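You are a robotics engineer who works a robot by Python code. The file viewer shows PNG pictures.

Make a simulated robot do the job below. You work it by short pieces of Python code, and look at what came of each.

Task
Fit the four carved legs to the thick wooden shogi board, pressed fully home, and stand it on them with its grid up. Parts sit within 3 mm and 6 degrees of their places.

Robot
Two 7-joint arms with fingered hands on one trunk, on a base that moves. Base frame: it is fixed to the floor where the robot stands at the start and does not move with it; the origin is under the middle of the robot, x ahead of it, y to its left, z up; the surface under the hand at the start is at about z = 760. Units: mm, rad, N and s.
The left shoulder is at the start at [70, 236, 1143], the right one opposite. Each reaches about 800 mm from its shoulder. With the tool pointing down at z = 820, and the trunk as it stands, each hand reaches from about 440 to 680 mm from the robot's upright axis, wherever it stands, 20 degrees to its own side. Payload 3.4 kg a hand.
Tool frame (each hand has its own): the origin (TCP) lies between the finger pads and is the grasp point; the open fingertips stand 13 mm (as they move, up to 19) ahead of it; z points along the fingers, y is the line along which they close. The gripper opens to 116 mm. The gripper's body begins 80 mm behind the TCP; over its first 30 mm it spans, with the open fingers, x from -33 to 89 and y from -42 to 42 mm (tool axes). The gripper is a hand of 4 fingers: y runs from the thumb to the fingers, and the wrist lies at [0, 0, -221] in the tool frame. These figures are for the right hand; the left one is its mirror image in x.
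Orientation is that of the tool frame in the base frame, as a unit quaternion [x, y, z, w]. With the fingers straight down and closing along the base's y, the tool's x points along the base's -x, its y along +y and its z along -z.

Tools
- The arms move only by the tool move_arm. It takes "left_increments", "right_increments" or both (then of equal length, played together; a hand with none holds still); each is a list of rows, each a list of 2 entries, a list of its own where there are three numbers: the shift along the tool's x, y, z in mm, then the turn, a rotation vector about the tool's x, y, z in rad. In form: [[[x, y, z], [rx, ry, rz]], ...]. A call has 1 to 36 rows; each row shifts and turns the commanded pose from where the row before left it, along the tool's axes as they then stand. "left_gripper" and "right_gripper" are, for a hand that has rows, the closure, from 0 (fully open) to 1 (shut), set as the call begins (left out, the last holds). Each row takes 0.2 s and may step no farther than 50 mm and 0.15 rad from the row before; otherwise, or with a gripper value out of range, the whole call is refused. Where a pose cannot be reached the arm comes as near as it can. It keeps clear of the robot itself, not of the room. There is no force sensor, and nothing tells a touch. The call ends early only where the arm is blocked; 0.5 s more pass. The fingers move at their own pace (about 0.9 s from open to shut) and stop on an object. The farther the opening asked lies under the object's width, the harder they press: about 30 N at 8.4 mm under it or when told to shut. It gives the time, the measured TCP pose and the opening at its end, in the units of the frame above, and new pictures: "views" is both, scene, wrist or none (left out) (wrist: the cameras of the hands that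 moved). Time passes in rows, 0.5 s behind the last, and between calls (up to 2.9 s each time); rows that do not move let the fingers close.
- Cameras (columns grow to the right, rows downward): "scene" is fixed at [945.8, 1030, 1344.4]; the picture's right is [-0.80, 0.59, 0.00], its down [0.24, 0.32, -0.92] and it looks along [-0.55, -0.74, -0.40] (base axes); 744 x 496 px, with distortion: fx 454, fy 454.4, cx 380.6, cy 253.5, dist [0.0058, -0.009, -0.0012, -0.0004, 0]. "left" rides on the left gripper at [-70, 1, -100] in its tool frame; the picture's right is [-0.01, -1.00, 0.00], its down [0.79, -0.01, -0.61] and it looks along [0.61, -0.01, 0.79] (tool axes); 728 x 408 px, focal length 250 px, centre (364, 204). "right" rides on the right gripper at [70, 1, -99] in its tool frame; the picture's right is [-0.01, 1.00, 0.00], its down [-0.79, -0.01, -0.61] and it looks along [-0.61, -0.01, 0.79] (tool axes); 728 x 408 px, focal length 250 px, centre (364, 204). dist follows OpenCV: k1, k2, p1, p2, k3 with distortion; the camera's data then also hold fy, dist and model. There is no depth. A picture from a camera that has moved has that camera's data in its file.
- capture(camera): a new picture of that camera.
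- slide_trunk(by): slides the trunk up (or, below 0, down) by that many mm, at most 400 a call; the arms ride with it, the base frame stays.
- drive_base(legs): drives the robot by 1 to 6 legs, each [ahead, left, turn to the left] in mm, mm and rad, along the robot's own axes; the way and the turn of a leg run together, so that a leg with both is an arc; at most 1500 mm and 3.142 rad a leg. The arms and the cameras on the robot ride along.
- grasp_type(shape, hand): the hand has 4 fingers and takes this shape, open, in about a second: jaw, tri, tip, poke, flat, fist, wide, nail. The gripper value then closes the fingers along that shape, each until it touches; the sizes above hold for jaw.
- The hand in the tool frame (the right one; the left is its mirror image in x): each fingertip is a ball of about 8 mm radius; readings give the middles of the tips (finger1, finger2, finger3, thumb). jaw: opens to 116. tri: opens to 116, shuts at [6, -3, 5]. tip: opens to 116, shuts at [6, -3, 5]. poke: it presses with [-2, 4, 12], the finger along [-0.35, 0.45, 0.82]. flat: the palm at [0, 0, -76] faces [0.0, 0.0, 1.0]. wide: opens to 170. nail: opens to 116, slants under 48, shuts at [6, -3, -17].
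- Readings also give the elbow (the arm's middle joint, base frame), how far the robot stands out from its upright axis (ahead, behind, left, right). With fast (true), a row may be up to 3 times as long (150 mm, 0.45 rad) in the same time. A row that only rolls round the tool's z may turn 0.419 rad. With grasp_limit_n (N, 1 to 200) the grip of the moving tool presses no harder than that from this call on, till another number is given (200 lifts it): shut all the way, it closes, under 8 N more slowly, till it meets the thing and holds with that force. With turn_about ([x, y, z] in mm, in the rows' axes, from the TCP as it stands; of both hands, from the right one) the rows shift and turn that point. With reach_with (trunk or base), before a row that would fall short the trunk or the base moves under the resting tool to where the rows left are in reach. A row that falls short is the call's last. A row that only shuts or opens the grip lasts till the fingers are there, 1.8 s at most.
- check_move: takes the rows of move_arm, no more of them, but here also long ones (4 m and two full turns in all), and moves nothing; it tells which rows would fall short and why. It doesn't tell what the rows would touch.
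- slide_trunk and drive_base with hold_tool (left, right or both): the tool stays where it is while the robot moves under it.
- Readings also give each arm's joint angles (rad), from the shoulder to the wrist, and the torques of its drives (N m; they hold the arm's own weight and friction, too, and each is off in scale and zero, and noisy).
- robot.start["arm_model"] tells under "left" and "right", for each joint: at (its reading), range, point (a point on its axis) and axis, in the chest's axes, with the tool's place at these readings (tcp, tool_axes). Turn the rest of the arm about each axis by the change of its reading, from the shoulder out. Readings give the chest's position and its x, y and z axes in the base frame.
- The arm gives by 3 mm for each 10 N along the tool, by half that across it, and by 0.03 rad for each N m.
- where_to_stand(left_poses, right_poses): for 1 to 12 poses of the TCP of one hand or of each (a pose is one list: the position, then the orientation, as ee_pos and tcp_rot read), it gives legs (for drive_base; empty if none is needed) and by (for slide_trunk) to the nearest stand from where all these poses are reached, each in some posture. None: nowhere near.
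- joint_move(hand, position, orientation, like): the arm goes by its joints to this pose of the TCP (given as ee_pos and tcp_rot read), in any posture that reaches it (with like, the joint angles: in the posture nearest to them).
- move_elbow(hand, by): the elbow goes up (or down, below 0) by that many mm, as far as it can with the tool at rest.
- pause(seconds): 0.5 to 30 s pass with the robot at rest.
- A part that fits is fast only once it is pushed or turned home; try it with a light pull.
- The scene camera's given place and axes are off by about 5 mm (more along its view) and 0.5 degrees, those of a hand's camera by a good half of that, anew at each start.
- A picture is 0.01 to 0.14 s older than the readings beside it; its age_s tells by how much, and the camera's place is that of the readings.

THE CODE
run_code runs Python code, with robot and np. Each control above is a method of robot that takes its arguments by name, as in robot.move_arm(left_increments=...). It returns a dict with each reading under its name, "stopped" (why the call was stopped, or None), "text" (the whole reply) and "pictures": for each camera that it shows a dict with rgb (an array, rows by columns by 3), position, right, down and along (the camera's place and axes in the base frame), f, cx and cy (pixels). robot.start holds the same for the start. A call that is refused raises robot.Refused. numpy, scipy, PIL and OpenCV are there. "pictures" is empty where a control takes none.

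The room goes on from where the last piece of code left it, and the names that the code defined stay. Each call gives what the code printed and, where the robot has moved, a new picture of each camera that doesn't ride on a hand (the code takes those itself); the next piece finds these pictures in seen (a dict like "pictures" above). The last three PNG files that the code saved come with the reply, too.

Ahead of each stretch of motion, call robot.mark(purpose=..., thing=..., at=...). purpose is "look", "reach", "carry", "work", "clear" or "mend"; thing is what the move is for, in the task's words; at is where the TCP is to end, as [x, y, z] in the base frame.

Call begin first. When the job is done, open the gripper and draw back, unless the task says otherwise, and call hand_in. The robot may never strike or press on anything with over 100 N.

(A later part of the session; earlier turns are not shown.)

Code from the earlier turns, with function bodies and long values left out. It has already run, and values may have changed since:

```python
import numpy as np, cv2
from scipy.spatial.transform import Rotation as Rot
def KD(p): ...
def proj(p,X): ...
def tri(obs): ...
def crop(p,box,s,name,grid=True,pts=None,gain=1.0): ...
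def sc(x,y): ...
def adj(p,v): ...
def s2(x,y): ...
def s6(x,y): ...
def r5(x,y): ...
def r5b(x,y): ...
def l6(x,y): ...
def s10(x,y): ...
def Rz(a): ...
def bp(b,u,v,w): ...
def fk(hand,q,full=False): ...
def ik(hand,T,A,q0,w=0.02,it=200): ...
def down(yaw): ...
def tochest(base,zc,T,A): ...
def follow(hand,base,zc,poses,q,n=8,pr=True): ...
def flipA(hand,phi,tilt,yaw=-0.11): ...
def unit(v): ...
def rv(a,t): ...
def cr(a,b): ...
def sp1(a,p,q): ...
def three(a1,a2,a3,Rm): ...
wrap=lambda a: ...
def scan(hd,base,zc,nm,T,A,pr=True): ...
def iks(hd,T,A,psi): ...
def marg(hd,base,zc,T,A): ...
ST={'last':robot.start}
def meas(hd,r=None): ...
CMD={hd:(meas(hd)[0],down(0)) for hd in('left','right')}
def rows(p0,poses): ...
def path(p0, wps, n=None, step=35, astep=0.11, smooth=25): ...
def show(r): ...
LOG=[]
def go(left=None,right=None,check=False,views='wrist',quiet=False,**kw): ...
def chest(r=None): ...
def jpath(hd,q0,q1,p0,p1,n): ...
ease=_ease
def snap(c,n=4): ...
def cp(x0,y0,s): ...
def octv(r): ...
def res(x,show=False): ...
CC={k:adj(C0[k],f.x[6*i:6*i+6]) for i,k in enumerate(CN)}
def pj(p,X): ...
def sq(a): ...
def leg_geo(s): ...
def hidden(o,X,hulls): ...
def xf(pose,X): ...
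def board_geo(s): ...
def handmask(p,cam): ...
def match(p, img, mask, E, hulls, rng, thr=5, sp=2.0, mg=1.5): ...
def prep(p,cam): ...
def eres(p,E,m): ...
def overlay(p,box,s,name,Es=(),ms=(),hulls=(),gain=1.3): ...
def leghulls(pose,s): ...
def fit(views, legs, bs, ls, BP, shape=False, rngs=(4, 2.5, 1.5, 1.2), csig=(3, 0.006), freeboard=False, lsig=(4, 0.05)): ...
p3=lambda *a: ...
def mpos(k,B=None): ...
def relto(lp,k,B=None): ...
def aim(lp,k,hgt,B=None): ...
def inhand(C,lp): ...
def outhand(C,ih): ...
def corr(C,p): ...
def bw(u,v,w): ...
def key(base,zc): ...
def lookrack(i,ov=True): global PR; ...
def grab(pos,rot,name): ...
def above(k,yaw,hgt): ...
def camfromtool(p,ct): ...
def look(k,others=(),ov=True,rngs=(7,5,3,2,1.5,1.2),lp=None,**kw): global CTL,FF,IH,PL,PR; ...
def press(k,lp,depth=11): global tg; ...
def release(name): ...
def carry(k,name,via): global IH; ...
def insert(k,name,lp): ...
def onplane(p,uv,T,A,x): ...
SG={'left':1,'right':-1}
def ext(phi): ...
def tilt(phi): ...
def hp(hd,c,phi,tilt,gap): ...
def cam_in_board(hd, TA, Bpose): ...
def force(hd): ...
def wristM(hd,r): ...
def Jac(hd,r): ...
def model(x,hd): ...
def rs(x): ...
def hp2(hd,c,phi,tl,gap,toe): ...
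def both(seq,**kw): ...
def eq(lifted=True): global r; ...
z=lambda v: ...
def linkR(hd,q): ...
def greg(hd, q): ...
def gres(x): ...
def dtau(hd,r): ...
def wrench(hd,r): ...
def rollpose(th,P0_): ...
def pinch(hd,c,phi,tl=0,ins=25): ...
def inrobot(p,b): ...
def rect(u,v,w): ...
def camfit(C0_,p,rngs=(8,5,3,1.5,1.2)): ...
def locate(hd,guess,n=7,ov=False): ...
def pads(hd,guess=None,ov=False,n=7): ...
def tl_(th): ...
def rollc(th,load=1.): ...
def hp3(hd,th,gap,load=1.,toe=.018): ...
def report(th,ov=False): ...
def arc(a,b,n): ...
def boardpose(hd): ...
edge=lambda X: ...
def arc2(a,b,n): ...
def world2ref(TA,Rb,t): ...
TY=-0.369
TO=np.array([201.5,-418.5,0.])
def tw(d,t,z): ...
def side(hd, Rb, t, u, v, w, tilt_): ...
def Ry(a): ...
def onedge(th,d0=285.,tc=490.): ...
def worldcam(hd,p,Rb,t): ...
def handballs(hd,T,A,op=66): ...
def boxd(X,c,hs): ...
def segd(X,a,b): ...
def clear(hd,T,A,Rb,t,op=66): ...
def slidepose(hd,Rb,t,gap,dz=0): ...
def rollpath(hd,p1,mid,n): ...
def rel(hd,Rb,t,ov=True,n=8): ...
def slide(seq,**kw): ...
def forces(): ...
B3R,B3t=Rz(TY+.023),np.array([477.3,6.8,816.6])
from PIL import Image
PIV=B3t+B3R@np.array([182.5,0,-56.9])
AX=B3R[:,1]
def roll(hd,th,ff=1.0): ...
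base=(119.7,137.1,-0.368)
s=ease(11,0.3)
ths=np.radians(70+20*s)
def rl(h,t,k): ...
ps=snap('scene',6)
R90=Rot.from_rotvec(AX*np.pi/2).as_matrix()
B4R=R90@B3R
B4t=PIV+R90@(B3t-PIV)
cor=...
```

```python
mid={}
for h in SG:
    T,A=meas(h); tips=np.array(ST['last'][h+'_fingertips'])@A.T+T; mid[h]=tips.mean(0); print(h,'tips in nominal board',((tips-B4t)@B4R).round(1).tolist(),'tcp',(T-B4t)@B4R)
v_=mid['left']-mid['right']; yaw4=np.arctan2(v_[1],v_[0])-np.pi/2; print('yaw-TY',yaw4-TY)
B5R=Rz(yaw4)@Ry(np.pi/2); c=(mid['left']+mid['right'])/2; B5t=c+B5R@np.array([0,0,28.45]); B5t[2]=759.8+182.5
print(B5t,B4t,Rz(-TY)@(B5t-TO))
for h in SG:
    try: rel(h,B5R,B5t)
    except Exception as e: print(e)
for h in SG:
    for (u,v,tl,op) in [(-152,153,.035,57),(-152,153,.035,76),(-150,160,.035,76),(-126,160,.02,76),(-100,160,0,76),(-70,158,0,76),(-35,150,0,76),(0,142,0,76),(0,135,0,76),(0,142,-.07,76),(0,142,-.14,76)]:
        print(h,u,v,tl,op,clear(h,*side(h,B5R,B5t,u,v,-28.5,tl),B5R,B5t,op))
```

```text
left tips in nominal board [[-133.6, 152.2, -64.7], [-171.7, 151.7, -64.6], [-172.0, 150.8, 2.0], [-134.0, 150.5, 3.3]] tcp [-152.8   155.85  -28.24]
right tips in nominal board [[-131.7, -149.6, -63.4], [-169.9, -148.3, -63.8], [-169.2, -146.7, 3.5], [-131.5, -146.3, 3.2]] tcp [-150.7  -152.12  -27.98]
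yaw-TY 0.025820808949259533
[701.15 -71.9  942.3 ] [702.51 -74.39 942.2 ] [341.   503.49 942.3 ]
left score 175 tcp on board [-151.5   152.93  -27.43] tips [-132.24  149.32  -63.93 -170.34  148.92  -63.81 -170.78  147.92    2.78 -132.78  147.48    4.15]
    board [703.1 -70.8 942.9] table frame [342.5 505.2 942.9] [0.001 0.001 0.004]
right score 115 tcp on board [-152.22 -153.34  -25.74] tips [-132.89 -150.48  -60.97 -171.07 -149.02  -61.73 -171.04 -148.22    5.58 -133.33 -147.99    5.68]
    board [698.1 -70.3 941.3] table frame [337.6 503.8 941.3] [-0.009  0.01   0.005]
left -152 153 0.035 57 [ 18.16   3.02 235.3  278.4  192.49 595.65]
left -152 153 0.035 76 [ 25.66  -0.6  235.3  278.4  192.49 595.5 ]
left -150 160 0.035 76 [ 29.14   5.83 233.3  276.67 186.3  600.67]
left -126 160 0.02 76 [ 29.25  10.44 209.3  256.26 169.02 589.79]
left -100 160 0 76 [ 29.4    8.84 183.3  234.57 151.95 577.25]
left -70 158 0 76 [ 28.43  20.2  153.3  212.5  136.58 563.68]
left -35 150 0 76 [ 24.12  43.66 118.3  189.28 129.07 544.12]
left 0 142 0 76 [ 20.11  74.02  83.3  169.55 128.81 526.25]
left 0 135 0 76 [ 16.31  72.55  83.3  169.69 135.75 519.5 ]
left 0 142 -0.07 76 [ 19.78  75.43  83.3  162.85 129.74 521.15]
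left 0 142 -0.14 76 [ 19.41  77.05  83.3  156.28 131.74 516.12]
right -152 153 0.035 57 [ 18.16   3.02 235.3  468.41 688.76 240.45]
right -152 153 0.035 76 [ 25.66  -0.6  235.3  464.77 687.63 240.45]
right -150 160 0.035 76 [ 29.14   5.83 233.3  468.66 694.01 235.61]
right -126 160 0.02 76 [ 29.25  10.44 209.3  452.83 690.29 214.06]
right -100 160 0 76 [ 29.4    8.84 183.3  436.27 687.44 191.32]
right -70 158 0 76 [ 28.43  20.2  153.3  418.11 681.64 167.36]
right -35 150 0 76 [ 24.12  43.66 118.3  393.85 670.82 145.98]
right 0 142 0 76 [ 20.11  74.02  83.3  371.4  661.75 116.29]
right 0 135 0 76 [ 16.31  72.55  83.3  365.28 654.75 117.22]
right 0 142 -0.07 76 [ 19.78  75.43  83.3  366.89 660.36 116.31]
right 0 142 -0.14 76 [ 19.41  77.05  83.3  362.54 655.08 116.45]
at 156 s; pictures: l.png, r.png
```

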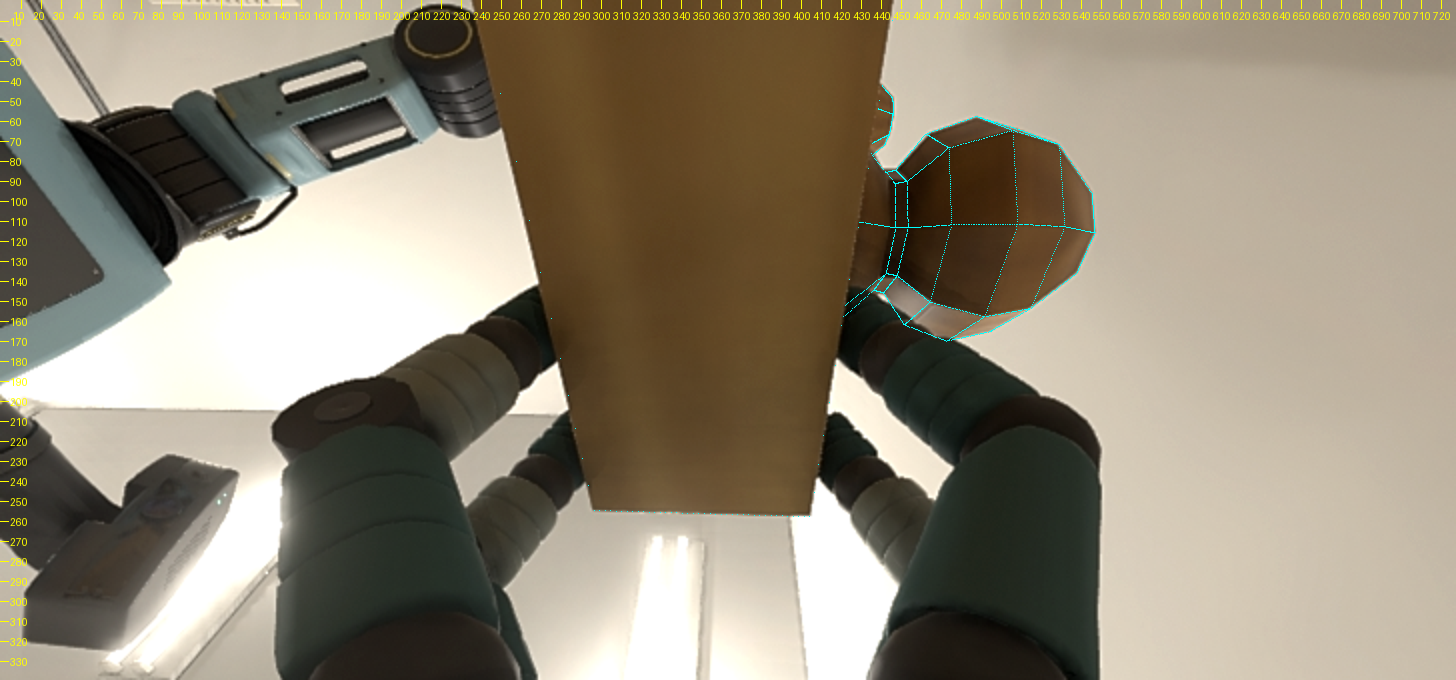

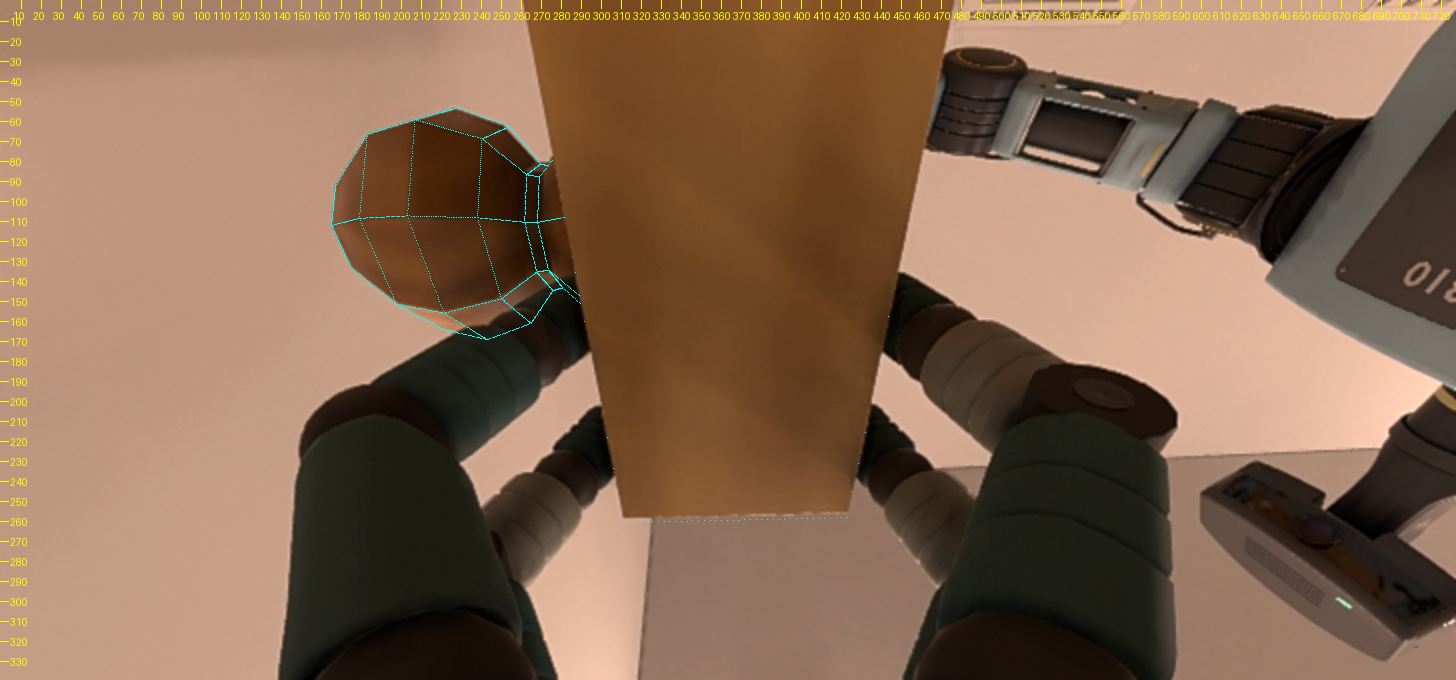

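```python
def bpose(th,d,t,z,yaw):
    Rb=Rz(yaw)@Ry(th); return Rb,tw(d,t,z)-Rb@np.array([0,0,-28.45])
c5=Rz(-TY)@(B5t+B5R@np.array([0,0,-28.45])-TO); print(c5)
for tl in (0,-.07,-.14):
    print('tilt',tl)
    for th,d,z in [(90,c5[0],942.3),(90,c5[0],965),(112,290,975),(135,270,965),(157,250,930),(180,240,880),(180,240,858.7)]:
        Rb,t=bpose(np.radians(th),d,495,z,TY+.02)
        legs=np.array([[a*126.5,b*110.4,zz] for a in(-1,1) for b in(-1,1) for zz in (70.4,)])@Rb.T+t
        bul=np.array([[126.5,110.4,45]])@Rb.T+t
        X=cor[:8]@Rb.T+t
        for h in SG:
            T,A=side(h,Rb,t,0,142,-28.5,tl); scan(h,base,1142,f'{h[0]}{th}',T,A)
        print('    low: board %.0f tip %.0f bulb %.0f'%(X[:,2].min()-759.8,legs[:,2].min()-759.8,bul[0,2]-28-759.8),'d range',((np.r_[X,legs]-TO)@Rz(TY))[:,0].min().round(),((np.r_[X,legs]-TO)@Rz(TY))[:,0].max().round(),clear('left',*side('left',Rb,t,0,142,-28.5,tl),Rb,t,80))
```

```text
[312.56 502.75 942.3 ]
tilt 0
l90      psi -30..145 n=36 best 95 marg 0.51 [ 1.2   0.56 -1.57  0.61  0.01  1.5  -0.37] [ 526.74  363.67 1052.32]
r90 NONE
    low: board 0 tip 56 bulb 28 d range 281.0 414.0 [ 20.11  74.3   83.3  170.8  136.45 519.14]
l90      psi -30..140 n=35 best 95 marg 0.56 [ 1.24  0.62 -1.58  0.73  0.01  1.45 -0.33] [ 528.45  379.3  1064.56]
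r90      psi -30..145 n=36 best 95 marg 0.46 [ 1.25  0.51 -1.59  0.55  0.01  1.55 -0.33] [ 283.74 -292.89 1062.69]
    low: board 23 tip 79 bulb 51 d range 281.0 414.0 [ 20.11  74.3  106.   183.17 140.61 525.67]
l112     psi -20..135 n=32 best 95 marg 0.67 [ 1.25  0.77 -1.58  0.98  0.01  1.34  0.05] [ 521.07  418.02 1072.63]
r112     psi -20..140 n=33 best 95 marg 0.61 [ 1.26  0.69 -1.59  0.88  0.01  1.4   0.06] [ 247.46 -325.99 1071.62]
    low: board 35 tip 61 bulb 42 d range 192.0 431.0 [ 20.11  74.3  121.7  155.32 143.29 523.09]
l135     psi -15..135 n=31 best 95 marg 0.72 [ 1.21  0.84 -1.56  1.11  0.    1.28  0.43] [ 512.65  438.03 1069.52]
r135     psi -15..135 n=31 best 95 marg 0.67 [ 1.22  0.77 -1.57  1.02 -0.    1.34  0.44] [ 226.77 -337.75 1068.74]
    low: board 56 tip 46 bulb 36 d range 118.0 432.0 [ 20.11  74.3  126.53 135.56 140.62 514.69]
l157     psi -15..135 n=31 best 95 marg 0.74 [ 1.1   0.86 -1.53  1.14 -0.02  1.27  0.75] [ 503.56  446.17 1053.31]
r157     psi -15..140 n=32 best 95 marg 0.69 [ 1.13  0.8  -1.54  1.06 -0.03  1.32  0.75] [ 214.24 -338.64 1052.62]
    low: board 73 tip 30 bulb 25 d range 68.0 432.0 [ 20.11  74.3   80.48 112.61 135.35 506.13]
l180     psi -15..140 n=32 best 100 marg 0.69 [ 1.06  0.79 -1.61  1.03  0.04  1.32  1.02] [ 503.23  431.45 1036.68]
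r180     psi -15..140 n=32 best 100 marg 0.64 [ 1.07  0.73 -1.63  0.94  0.03  1.37  1.03] [ 223.79 -325.91 1035.07]
    low: board 92 tip 21 bulb 19 d range 54.0 426.0 [ 20.11  74.3   31.55  85.17 135.07 501.41]
l180     psi -15..140 n=32 best 100 marg 0.65 [ 1.01  0.74 -1.6   0.93  0.03  1.36  0.99] [ 502.18  418.6  1024.05]
r180     psi -15..145 n=33 best 100 marg 0.59 [ 1.03  0.66 -1.62  0.83  0.03  1.42  1.  ] [ 232.21 -313.96 1022.22]
    low: board 70 tip 0 bulb -3 d range 54.0 426.0 [ 20.11  74.3   10.25  69.08 135.07 501.09]
tilt -0.07
l90      psi -30..140 n=35 best 95 marg 0.66 [ 1.19  0.66 -1.56  0.81  0.03  1.34 -0.38] [ 522.62  392.79 1054.78]
r90      psi -30..140 n=35 best 95 marg 0.58 [ 1.2   0.57 -1.57  0.67  0.02  1.43 -0.38] [ 267.83 -303.43 1053.32]
    low: board 0 tip 56 bulb 28 d range 281.0 414.0 [ 20.17  75.79  83.3  164.09 137.29 513.78]
l90      psi -30..140 n=35 best 95 marg 0.70 [ 1.23  0.71 -1.58  0.89  0.03  1.31 -0.35] [ 523.54  404.23 1066.69]
r90      psi -30..140 n=35 best 95 marg 0.63 [ 1.24  0.63 -1.58  0.77  0.03  1.38 -0.34] [ 259.5  -315.16 1065.45]
    low: board 23 tip 79 bulb 51 d range 281.0 414.0 [ 20.17  75.79 106.   176.86 141.44 520.37]
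l112     psi -25..135 n=33 best 95 marg 0.80 [ 1.25  0.84 -1.58  1.11  0.01  1.21  0.06] [ 515.25  436.87 1077.04]
r112     psi -25..135 n=33 best 95 marg 0.74 [ 1.26  0.77 -1.59  1.02  0.    1.27  0.06] [ 229.4  -338.55 1076.23]
    low: board 35 tip 61 bulb 42 d range 192.0 431.0 [ 20.17  75.79 124.63 152.95 145.85 528.48]
l135     psi -20..135 n=32 best 95 marg 0.83 [ 1.22  0.9  -1.57  1.21 -0.03  1.18  0.45] [ 507.78  452.76 1076.07]
r135     psi -20..135 n=32 best 95 marg 0.78 [ 1.23  0.84 -1.58  1.13 -0.03  1.23  0.46] [ 212.69 -346.96 1075.4 ]
    low: board 56 tip 46 bulb 36 d range 118.0 432.0 [ 20.17  75.79 126.42 138.16 144.3  520.14]
l157     psi -15..135 n=31 best 100 marg 0.82 [ 1.21  0.91 -1.67  1.23  0.02  1.18  0.73] [ 505.5   455.28 1072.51]
r157     psi -15..135 n=31 best 100 marg 0.77 [ 1.22  0.84 -1.68  1.15  0.02  1.23  0.74] [ 208.84 -347.52 1071.15]
    low: board 73 tip 30 bulb 25 d range 68.0 432.0 [ 20.17  75.79  80.34 118.84 137.36 511.67]
l180     psi -15..140 n=32 best 100 marg 0.75 [ 1.09  0.83 -1.62  1.09 -0.02  1.26  1.06] [ 503.73  439.29 1045.68]
r180     psi -15..140 n=32 best 100 marg 0.70 [ 1.11  0.76 -1.64  1.01 -0.02  1.31  1.07] [ 218.62 -332.94 1044.19]
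    low: board 92 tip 21 bulb 19 d range 54.0 426.0 [ 20.17  75.79  31.4   85.59 135.61 507.01]
l180     psi -15..140 n=32 best 100 marg 0.72 [ 1.05  0.78 -1.61  1.01 -0.02  1.29  1.03] [ 503.06  428.07 1033.29]
r180     psi -15..140 n=32 best 100 marg 0.66 [ 1.06  0.71 -1.62  0.92 -0.03  1.35  1.04] [ 226.03 -322.89 1031.64]
    low: board 70 tip 0 bulb -3 d range 54.0 426.0 [ 20.17  75.79  10.1   74.85 135.61 506.7 ]
tilt -0.14
l90      psi -30..140 n=35 best 90 marg 0.79 [ 1.11  0.74 -1.44  0.96 -0.04  1.21 -0.36] [ 513.92  415.29 1048.04]
r90      psi -30..140 n=35 best 90 marg 0.73 [ 1.14  0.67 -1.46  0.85 -0.04  1.28 -0.36] [ 244.27 -319.2  1048.16]
    low: board 0 tip 56 bulb 28 d range 281.0 414.0 [ 20.1   77.5   83.3  157.5  139.21 508.47]
l90      psi -30..135 n=34 best 90 marg 0.83 [ 1.16  0.78 -1.45  1.03 -0.04  1.18 -0.32] [ 514.5   424.82 1058.87]
r90      psi -30..140 n=35 best 90 marg 0.76 [ 1.18  0.71 -1.47  0.93 -0.04  1.25 -0.32] [ 237.64 -327.97 1059.01]
    low: board 23 tip 79 bulb 51 d range 281.0 414.0 [ 20.1   77.5  106.   170.69 143.31 515.13]
l112     psi -30..135 n=34 best 95 marg 0.91 [ 1.25  0.9  -1.58  1.22  0.    1.09  0.06] [ 509.03  452.99 1081.26]
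r112     psi -30..135 n=34 best 95 marg 0.86 [ 1.26  0.84 -1.58  1.14 -0.    1.15  0.07] [ 213.2  -348.1  1080.57]
    low: board 35 tip 61 bulb 42 d range 192.0 431.0 [ 20.1   77.5  127.55 150.9  149.55 529.29]
l135     psi -20..130 n=31 best 95 marg 0.93 [ 1.24  0.95 -1.57  1.31 -0.06  1.08  0.48] [ 502.71  465.61 1082.48]
r135     psi -20..135 n=32 best 95 marg 0.88 [ 1.25  0.89 -1.58  1.23 -0.07  1.13  0.49] [ 199.83 -354.31 1081.89]
    low: board 56 tip 46 bulb 36 d range 118.0 432.0 [ 20.1   77.5  126.59 141.08 149.52 525.65]
l157     psi -15..130 n=30 best 95 marg 0.90 [ 1.15  0.95 -1.54  1.3  -0.12  1.11  0.83] [ 498.07  466.98 1068.96]
r157     psi -15..135 n=31 best 100 marg 0.86 [ 1.26  0.89 -1.69  1.23 -0.03  1.15  0.78] [ 200.11 -353.7  1079.88]
    low: board 73 tip 30 bulb 25 d range 68.0 432.0 [ 20.1   77.5   80.56 125.17 141.48 517.25]
l180     psi -15..135 n=31 best 100 marg 0.81 [ 1.13  0.86 -1.64  1.15 -0.08  1.2   1.11] [ 504.16  445.88 1054.53]
r180     psi -15..140 n=32 best 105 marg 0.76 [ 1.21  0.79 -1.77  1.07  0.01  1.25  1.07] [ 219.35 -339.66 1062.49]
    low: board 92 tip 21 bulb 19 d range 54.0 426.0 [ 20.1   77.5   31.64  85.54 137.23 512.62]
l180     psi -15..140 n=32 best 105 marg 0.78 [ 1.15  0.81 -1.75  1.07  0.01  1.22  1.03] [ 508.6   433.26 1051.51]
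r180     psi -15..140 n=32 best 105 marg 0.73 [ 1.15  0.74 -1.75  0.99  0.    1.28  1.03] [ 225.74 -331.18 1049.2 ]
    low: board 70 tip 0 bulb -3 d range 54.0 426.0 [ 20.1   77.5   10.34  75.27 137.23 512.3 ]
at 156 s; pictures: none, as the robot has not moved
```

```python
for th,d,z,v in [(90,312.6,942.3,161),(90,312.6,942.3,142),(90,312,965,142),(112,290,975,142),(135,270,965,142),(157,250,930,142),(180,240,880,142),(180,240,858.7,142),(180,240,858.7,205),(180,150,1000,230)]:
    Rb,t=bpose(np.radians(th),d,503,z,TY+.026)
    for h in SG:
        T,A=side(h,Rb,t,0,v,-28.5,-.03); scan(h,base,992,f'{h[0]}{th}',T,A)
OFF={h:meas(h)[0]-CMD[h][0] for h in SG}; om=(OFF['left']+OFF['right'])/2; om[2]=0; print(OFF,om)
def tgt(h,Rb,t,u,v,w=-28.45,tl=-.03,o=None):
    T,A=side(h,Rb,t,u,v,w,tl); return T-(om if o is None else o),A
P1={h:[CMD[h]]*2+path(CMD[h],[tgt(h,B5R,B5t,-152,161)],n=4) for h in SG}
for h in SG: print(h,Rz(-TY)@(P1[h][-1][0]-CMD[h][0]),Rot.from_matrix(P1[h][-1][1]@CMD[h][1].T).as_rotvec())
r=go(P1['left'],P1['right'],check=True)
```

```text
l90      psi -20..130 n=31 best 90 marg 0.67 [ 1.45  0.84 -1.53  1.02 -0.02  1.34 -0.09] [523.91 433.46 968.62]
r90      psi -20..135 n=32 best 90 marg 0.62 [ 1.46  0.73 -1.54  0.91 -0.02  1.38 -0.09] [ 247.8  -335.71  968.9 ]
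l90      psi -25..130 n=32 best 90 marg 0.73 [ 1.45  0.83 -1.54  1.06 -0.02  1.28 -0.09] [525.15 430.18 968.64]
r90      psi -25..135 n=33 best 90 marg 0.68 [ 1.46  0.72 -1.54  0.96 -0.02  1.33 -0.09] [ 249.93 -334.32  968.93]
l90      psi -25..130 n=32 best 90 marg 0.73 [ 1.51  0.84 -1.55  1.08 -0.01  1.27 -0.05] [524.95 432.68 979.3 ]
r90      psi -25..135 n=33 best 90 marg 0.69 [ 1.51  0.73 -1.55  0.98 -0.01  1.32 -0.05] [ 248.01 -336.43  979.61]
l112     psi -20..140 n=33 best 90 marg 0.79 [ 1.53  0.93 -1.56  1.24 -0.02  1.21  0.36] [514.59 456.83 985.2 ]
r112     psi -20..135 n=32 best 90 marg 0.76 [ 1.53  0.83 -1.56  1.15 -0.02  1.25  0.36] [ 223.69 -350.73  985.54]
l135     psi -15..145 n=33 best 90 marg 0.83 [ 1.51  1.01 -1.55  1.35 -0.03  1.18  0.75] [504.92 474.4  981.63]
r135     psi -15..140 n=32 best 90 marg 0.80 [ 1.51  0.91 -1.55  1.28 -0.03  1.2   0.75] [ 204.75 -359.4   981.96]
l157     psi -15..145 n=33 best 95 marg 0.86 [ 1.52  1.06 -1.67  1.44  0.03  1.15  1.02] [496.78 487.27 980.75]
r157     psi -15..140 n=32 best 95 marg 0.83 [ 1.51  0.97 -1.67  1.37  0.03  1.17  1.02] [ 190.2  -364.95  980.36]
l180     psi -10..150 n=32 best 95 marg 0.84 [ 1.36  1.06 -1.61  1.43 -0.01  1.16  1.33] [494.35 487.44 957.56]
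r180     psi -10..145 n=30 best 95 marg 0.82 [ 1.38  0.96 -1.62  1.37 -0.    1.18  1.34] [ 188.31 -363.46  957.13]
l180     psi -10..150 n=29 best 95 marg 0.83 [ 1.3   1.04 -1.58  1.4  -0.02  1.17  1.3 ] [495.03 483.69 947.16]
r180     psi -10..130 n=29 best 95 marg 0.81 [ 1.32  0.94 -1.61  1.33 -0.01  1.2   1.3 ] [ 191.25 -360.76  946.69]
l180     psi 0..160 n=28 best 100 marg 0.65 [ 1.37  1.09 -1.69  1.27  0.03  1.36  1.26] [489.7  494.14 957.78]
r180     psi 0..130 n=27 best 100 marg 0.63 [ 1.38  0.99 -1.7   1.2   0.04  1.38  1.26] [ 181.44 -365.68  956.56]
l180     psi 0..155 n=32 best 85 marg 0.70 [ 0.97  1.49 -0.89  1.74 -0.09  1.31  1.67] [409.74 570.16 981.  ]
r180     psi 0..155 n=32 best 90 marg 0.71 [ 1.69  1.41 -1.66  1.71 -0.01  1.3   1.6 ] [  70.24 -379.43  998.98]
{'left': array([2.79, 2.74, 0.5 ]), 'right': array([ 2.75,  3.32, -0.24])} [2.77 3.03 0.  ]
left [-2.82  6.62 -0.2 ] [-0.    0.    0.07]
right [-2.1  -6.86  1.16] [ 0.   -0.   -0.06]
every row is in reach
left fingertips at the last pose, as now bent (base frame): [[691.0, 94.0, 1077.0], [691.0, 94.0, 1115.0], [755.0, 75.0, 1115.0], [755.0, 75.0, 1077.0]]
right fingertips at the last pose, as now bent (base frame): [[587.0, -200.0, 1075.0], [587.0, -200.0, 1113.0], [649.0, -225.0, 1113.0], [649.0, -225.0, 1075.0]]
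at 156 s; pictures: scene
```

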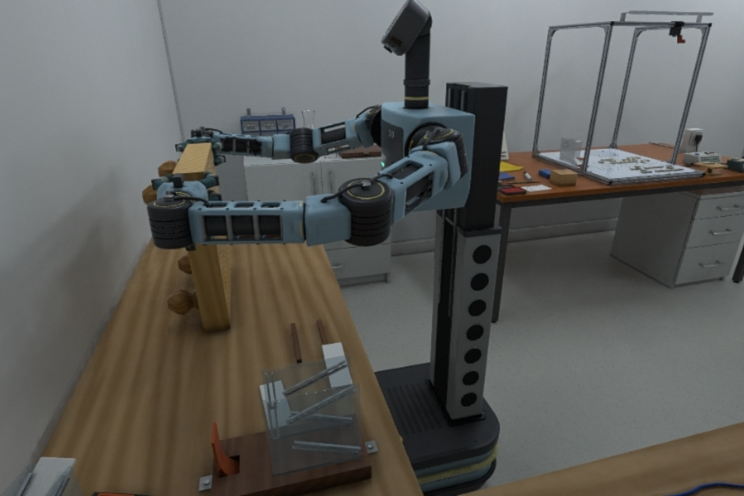

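```python
robot.mark(purpose='reach',thing='shogi board (middle of its sides)',at=[float(v) for v in side('right',B5R,B5t,0,142,-28.45,-.03)[0]])
P1={h:[CMD[h]]*3+path(CMD[h],[tgt(h,B5R,B5t,-152,161)],n=4) for h in SG}
r=go(P1['left'],P1['right'],left_gripper=.33,right_gripper=.33)
for h in SG:
    rel(h,B5R,B5t)
ps=snap('scene',6); crop(ps,(140,110,330,350),4,'s.png',pts=proj(CC['S'],cor@B5R.T+B5t),gain=1.5)
```

```text
t 159.2 stopped None base [119.7, 137.1, -0.368] chest [125.0, 136.6, 1140.6]
left [ 728.6   88.3 1096.5] err [2.84 2.04 2.2 ] rot err mrad [ 0.   -0.   -0.02] w 77.3 
   q [1.29, 0.855, -1.22, 1.082, -0.236, 1.325, 0.03] elb [521.2, 438.0, 1098.4] 
   tq [12.79, 1.52, 5.83, 0.74, 0.9, 0.03, -0.14] 
   tips [[-19.3, 46.9, 4.4], [19.1, 47.3, 5.1], [18.6, -47.2, 5.7], [-18.3, -47.2, 3.9]]
right [ 618.6 -218.4 1094. ] err [ 1.18 -1.43 -0.3 ] rot err mrad [-5.16  5.05  7.03] w 79.5 
   q [1.124, 0.639, -0.775, 0.953, -0.62, 1.464, 0.178] elb [251.5, -323.9, 1062.0] 
   tq [13.87, 2.23, 4.64, 3.24, 0.93, -0.19, -0.01] 
   tips [[19.1, 48.1, 5.2], [-19.0, 46.4, 4.8], [-19.0, -47.2, 4.8], [19.7, -47.6, 4.8]]
left score 142 tcp on board [-154.01  156.34  -28.67] tips [-135.    150.86  -75.58 -173.39  149.59  -75.65 -172.17  151.74   18.82 -135.3   154.07   18.47]
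    board [703.6 -71.1 945. ] table frame [342.9 505.1 945. ] [-0.001 -0.008 -0.014]
right score 132 tcp on board [-152.59 -168.22  -26.97] tips [-133.44 -161.96  -74.92 -171.54 -162.42  -73.27 -171.64 -164.46   20.3  -132.94 -164.45   20.75]
    board [699.8 -70.  940.1] table frame [339.1 504.8 940.1] [ 0.001  0.004 -0.007]
at 159 s; pictures: scene, l.png, r.png, s.png
```

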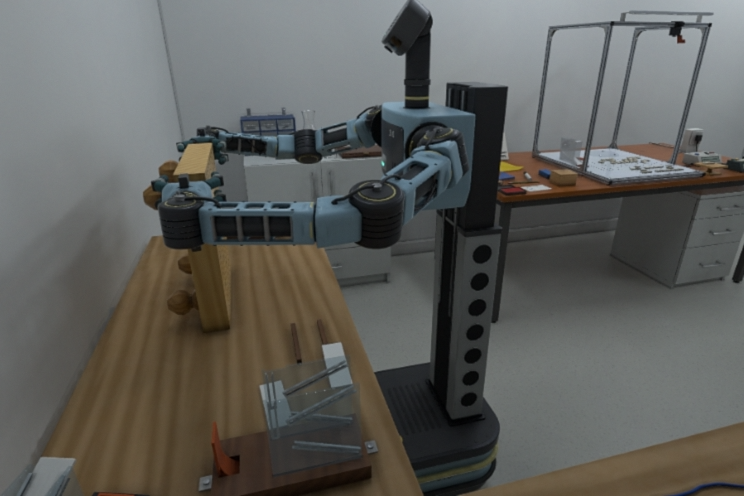

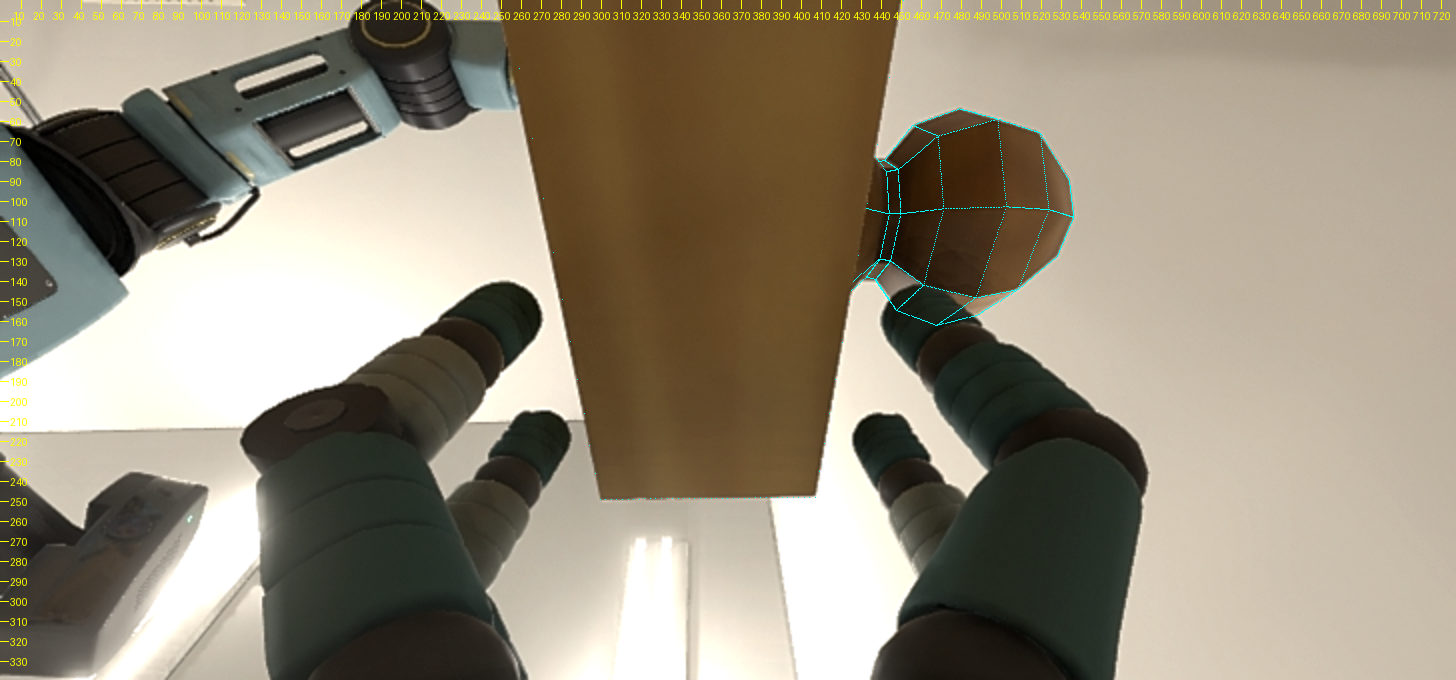

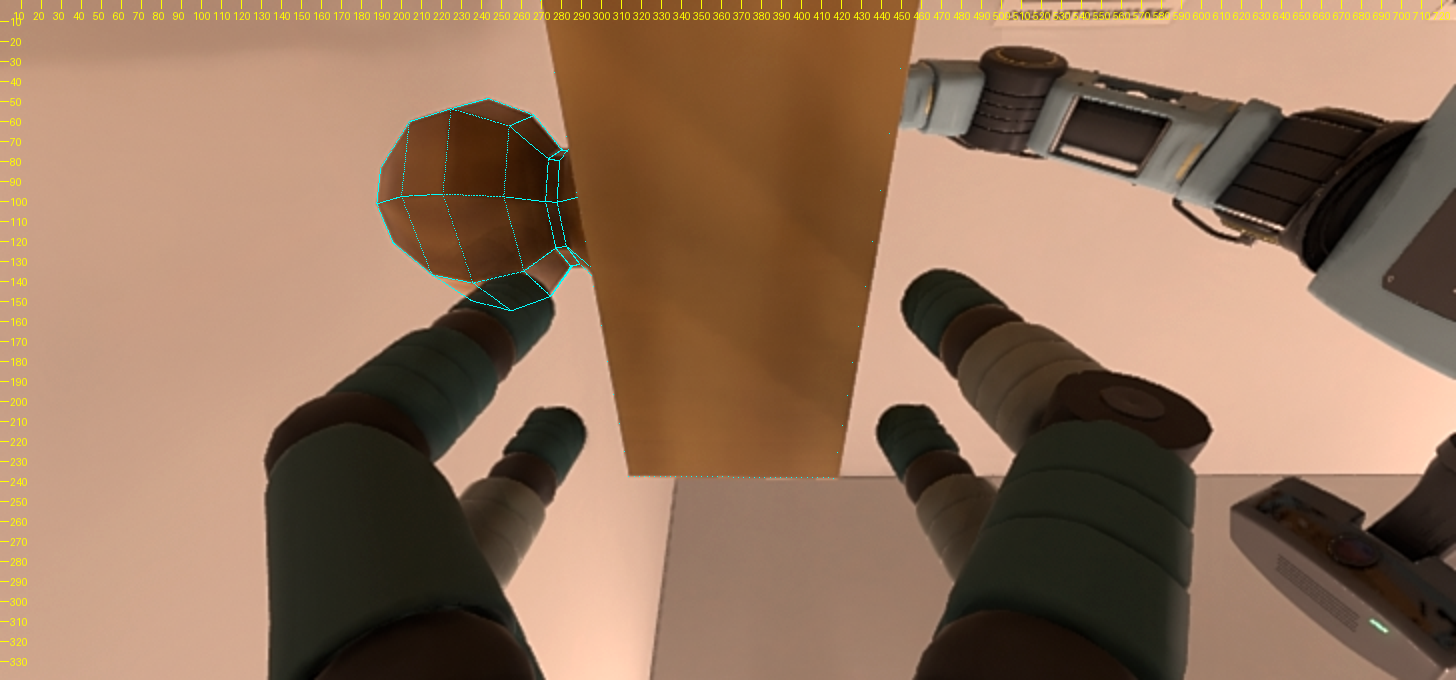

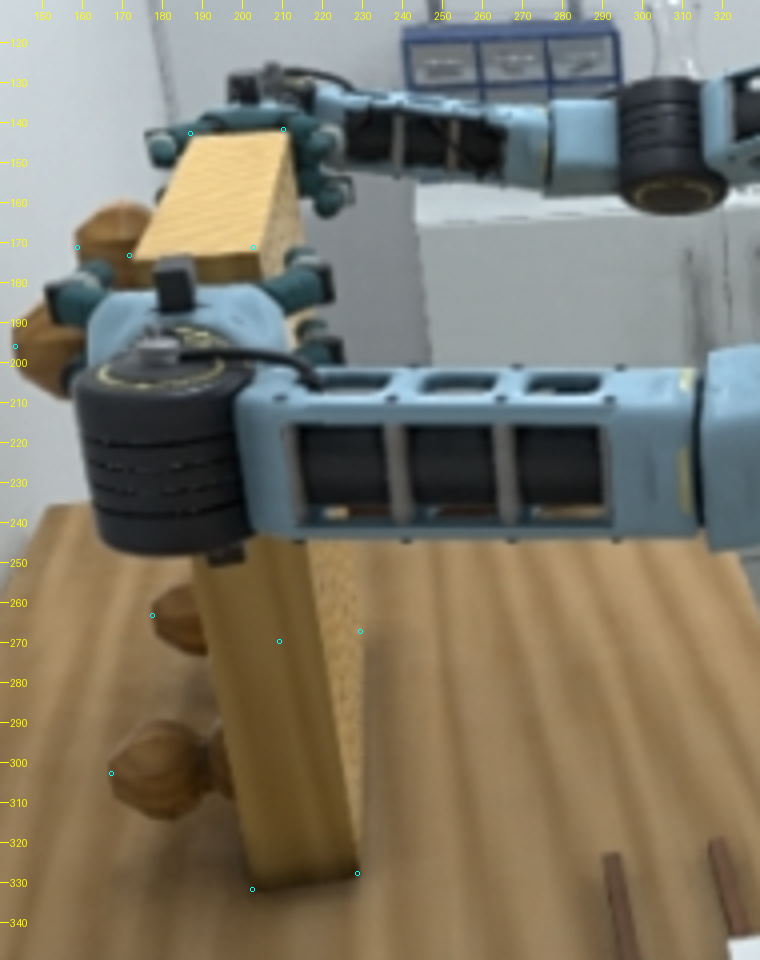

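```python
z0=ST['last']['chest position'][2]
r=robot.slide_trunk(by=-152)
for h in SG: CMD[h]=(CMD[h][0]+np.array([0,0,-152.]),CMD[h][1])
LOG.append(r); show(r)
for h in SG:
    print(h,'tcp on board (readings)',(meas(h)[0]-B5t)@B5R)
    rel(h,B5R,B5t)
ps=snap('scene',6); crop(ps,(140,110,330,350),4,'s.png',pts=proj(CC['S'],cor@B5R.T+B5t),gain=1.5)
```

```text
t 161.3 stopped None base [119.7, 137.1, -0.368] chest [123.6, 137.7, 990.0]
left [727.9  87.4 944.9] err [2.14 1.14 2.6 ] rot err mrad [ 0.52 -3.12 -1.17] w 77.3 
   q [1.306, 0.857, -1.25, 1.082, -0.215, 1.321, 0.017] elb [523.4, 439.1, 946.0] 
   tq [12.02, 1.99, 5.02, 0.87, 1.0, 0.1, -0.13] 
   tips [[-19.3, 46.9, 4.4], [19.1, 47.3, 5.1], [18.6, -47.2, 5.7], [-18.3, -47.2, 3.9]]
right [ 616.7 -217.5  943.1] err [-0.72 -0.53  0.8 ] rot err mrad [-4.73  1.91  8.2 ] w 79.5 
   q [1.129, 0.646, -0.792, 0.956, -0.604, 1.457, 0.173] elb [247.5, -324.5, 911.2] 
   tq [13.72, 1.85, 4.31, 2.74, 0.88, -0.05, -0.06] 
   tips [[19.1, 48.1, 5.2], [-19.0, 46.4, 4.8], [-19.0, -47.2, 4.8], [19.7, -47.6, 4.8]]
left tcp on board (readings) [ -2.6  159.01 -28.41]
left score 102 tcp on board [ -3.11 155.05 -28.56] tips [ 16.31 149.45 -75.29 -22.09 148.72 -75.76 -21.82 150.56  18.72  15.08 152.37  18.76]
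    board [703.1 -68.3 941.6] table frame [341.5 507.6 941.6] [-0.003 -0.     0.001]
right tcp on board (readings) [  -0.8  -165.53  -30.53]
right score 122 tcp on board [  -4.26 -165.41  -26.91] tips [  14.92 -159.17  -74.85  -23.18 -159.47  -73.21  -23.3  -161.63   20.37   15.4  -161.78   20.81]
    board [697.5 -70.7 938.6] table frame [337.2 503.3 938.6] [-0.001  0.001 -0.001]
at 161 s; pictures: scene, l.png, r.png, s.png
```

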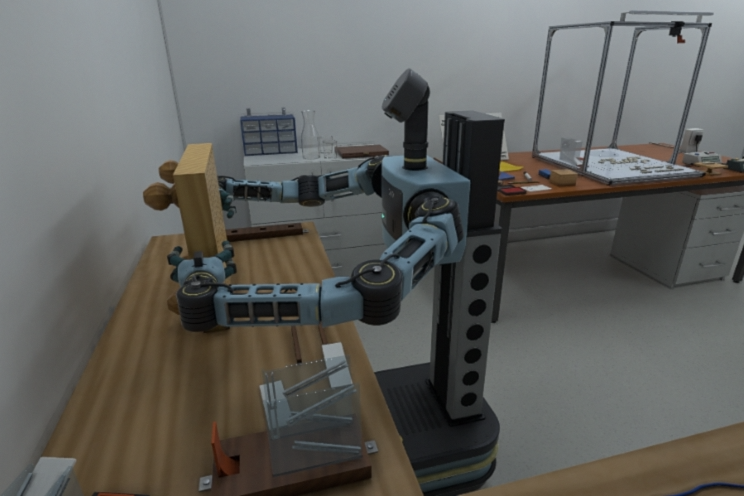

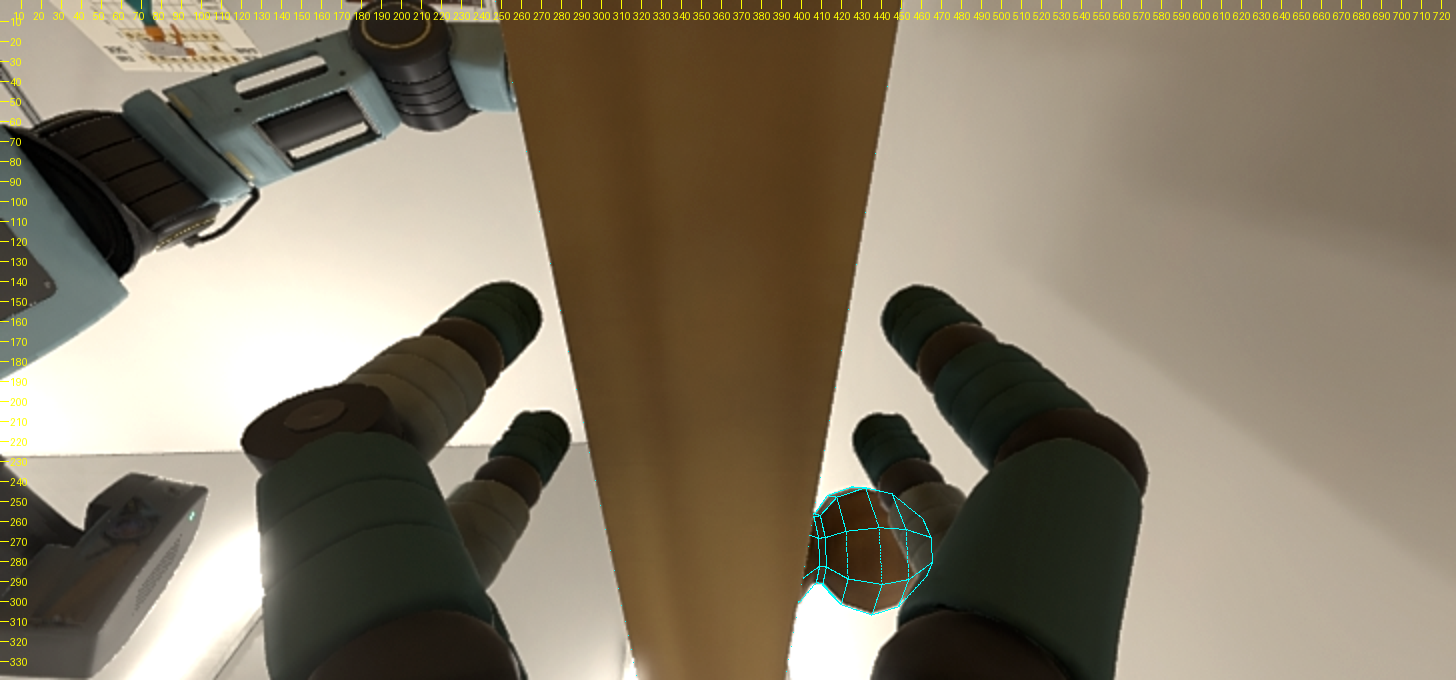

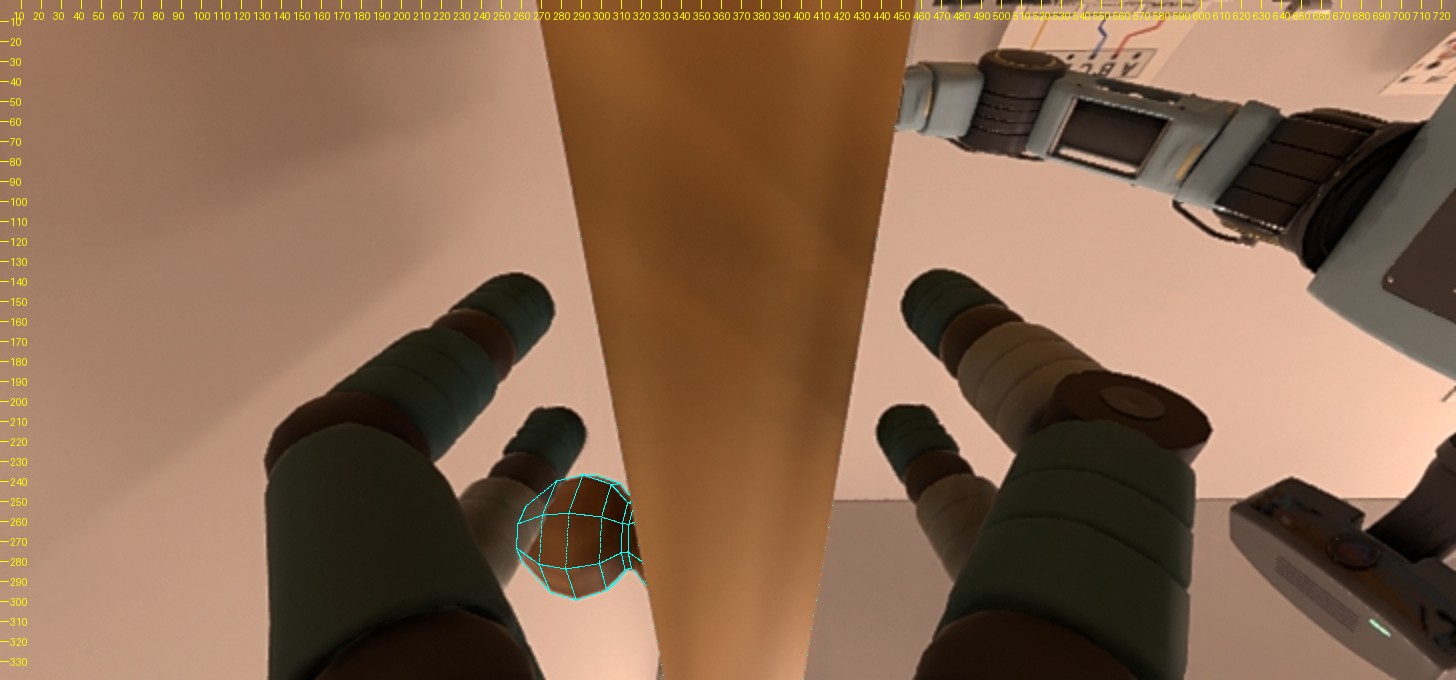

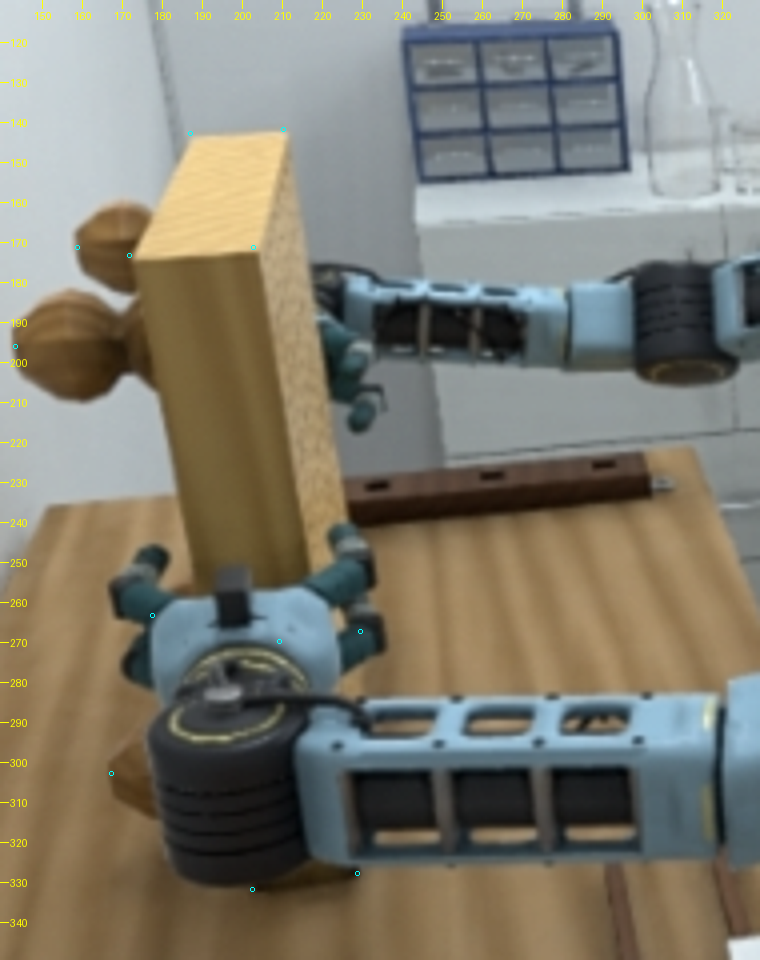

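```python
dl={'left':B5R@np.array([2.8,-16,0.]),'right':B5R@np.array([2.0,25,-0.5])}
P={h:path(CMD[h],[(CMD[h][0]+dl[h],CMD[h][1])],n=4) for h in SG}
r=go(P['left'],P['right'],quiet=True)
for h in SG: print(h,'tcp on board (readings)',(meas(h)[0]-B5t)@B5R)
r=go([CMD['left']]*4,[CMD['right']]*4,left_gripper=1.,right_gripper=1.)
forces()
for h in SG:
    print(h,'tcp on board (readings)',(meas(h)[0]-B5t)@B5R)
    rel(h,B5R,B5t)
```

```text
left tcp on board (readings) [ -0.1  143.75 -28.91]
right tcp on board (readings) [   1.3  -138.39  -30.36]
t 164.7 stopped None base [119.8, 137.0, -0.368] chest [124.4, 136.7, 990.5]
left [722.8  71.8 942.5] err [2.42 0.61 3.  ] rot err mrad [-0.31 -1.98 -8.24] w 50.4 
   q [1.299, 0.836, -1.25, 1.1, -0.222, 1.288, 0.016] elb [522.9, 433.0, 943.9] 
   tq [12.07, 2.31, 5.34, 1.22, 0.76, 0.23, 0.0] 
   tips [[-19.1, 36.2, 3.4], [19.1, 35.6, 4.2], [18.3, -31.4, 4.7], [-18.0, -31.8, 4.2]]
right [ 626.1 -192.6  938.9] err [ 0.74  0.66 -1.4 ] rot err mrad [-1.59  2.34  5.06] w 51.4 
   q [1.107, 0.627, -0.798, 1.018, -0.613, 1.388, 0.18] elb [250.5, -321.4, 903.1] 
   tq [13.83, 2.68, 4.82, 3.48, 0.98, 0.15, 0.0] 
   tips [[18.8, 34.3, 5.9], [-18.8, 34.1, 5.0], [-19.3, -33.5, 5.2], [18.7, -32.9, 3.8]]
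left F (table axes) [-6.81  0.46 -0.36] M [0.06 0.05 1.26] gives [2.04 1.44 3.  ] w 50.4 q [1.3, 0.84, -1.25, 1.1, -0.22, 1.29, 0.02]
right F (table axes) [-8.54 -0.96 -0.56] M [ 0.23 -0.   -1.57] gives [ 0.46  0.88 -1.4 ] w 51.4 q [1.11, 0.63, -0.8, 1.02, -0.61, 1.39, 0.18]
left tcp on board (readings) [ -0.2  142.6  -27.96]
left score 74 tcp on board [  0.34 138.99 -27.32] tips [ 19.58 134.58 -63.34 -18.62 133.72 -62.85 -18.06 135.17   4.13  18.23 135.76   4.65]
    board [700.7 -68.1 943. ] table frame [339.3 506.9 943. ] [ 0.007  0.002 -0.002]
right tcp on board (readings) [   3.4  -138.92  -30.06]
right score 84 tcp on board [  -0.23 -140.69  -26.83] tips [  18.62 -134.06  -60.97  -18.98 -134.95  -60.84  -19.58 -136.2     6.75   18.42 -137.6     6.17]
    board [699.1 -69.4 938.3] table frame [338.2 505.1 938.3] [ 0.004  0.003 -0.002]
at 165 s; pictures: scene, l.png, r.png
```

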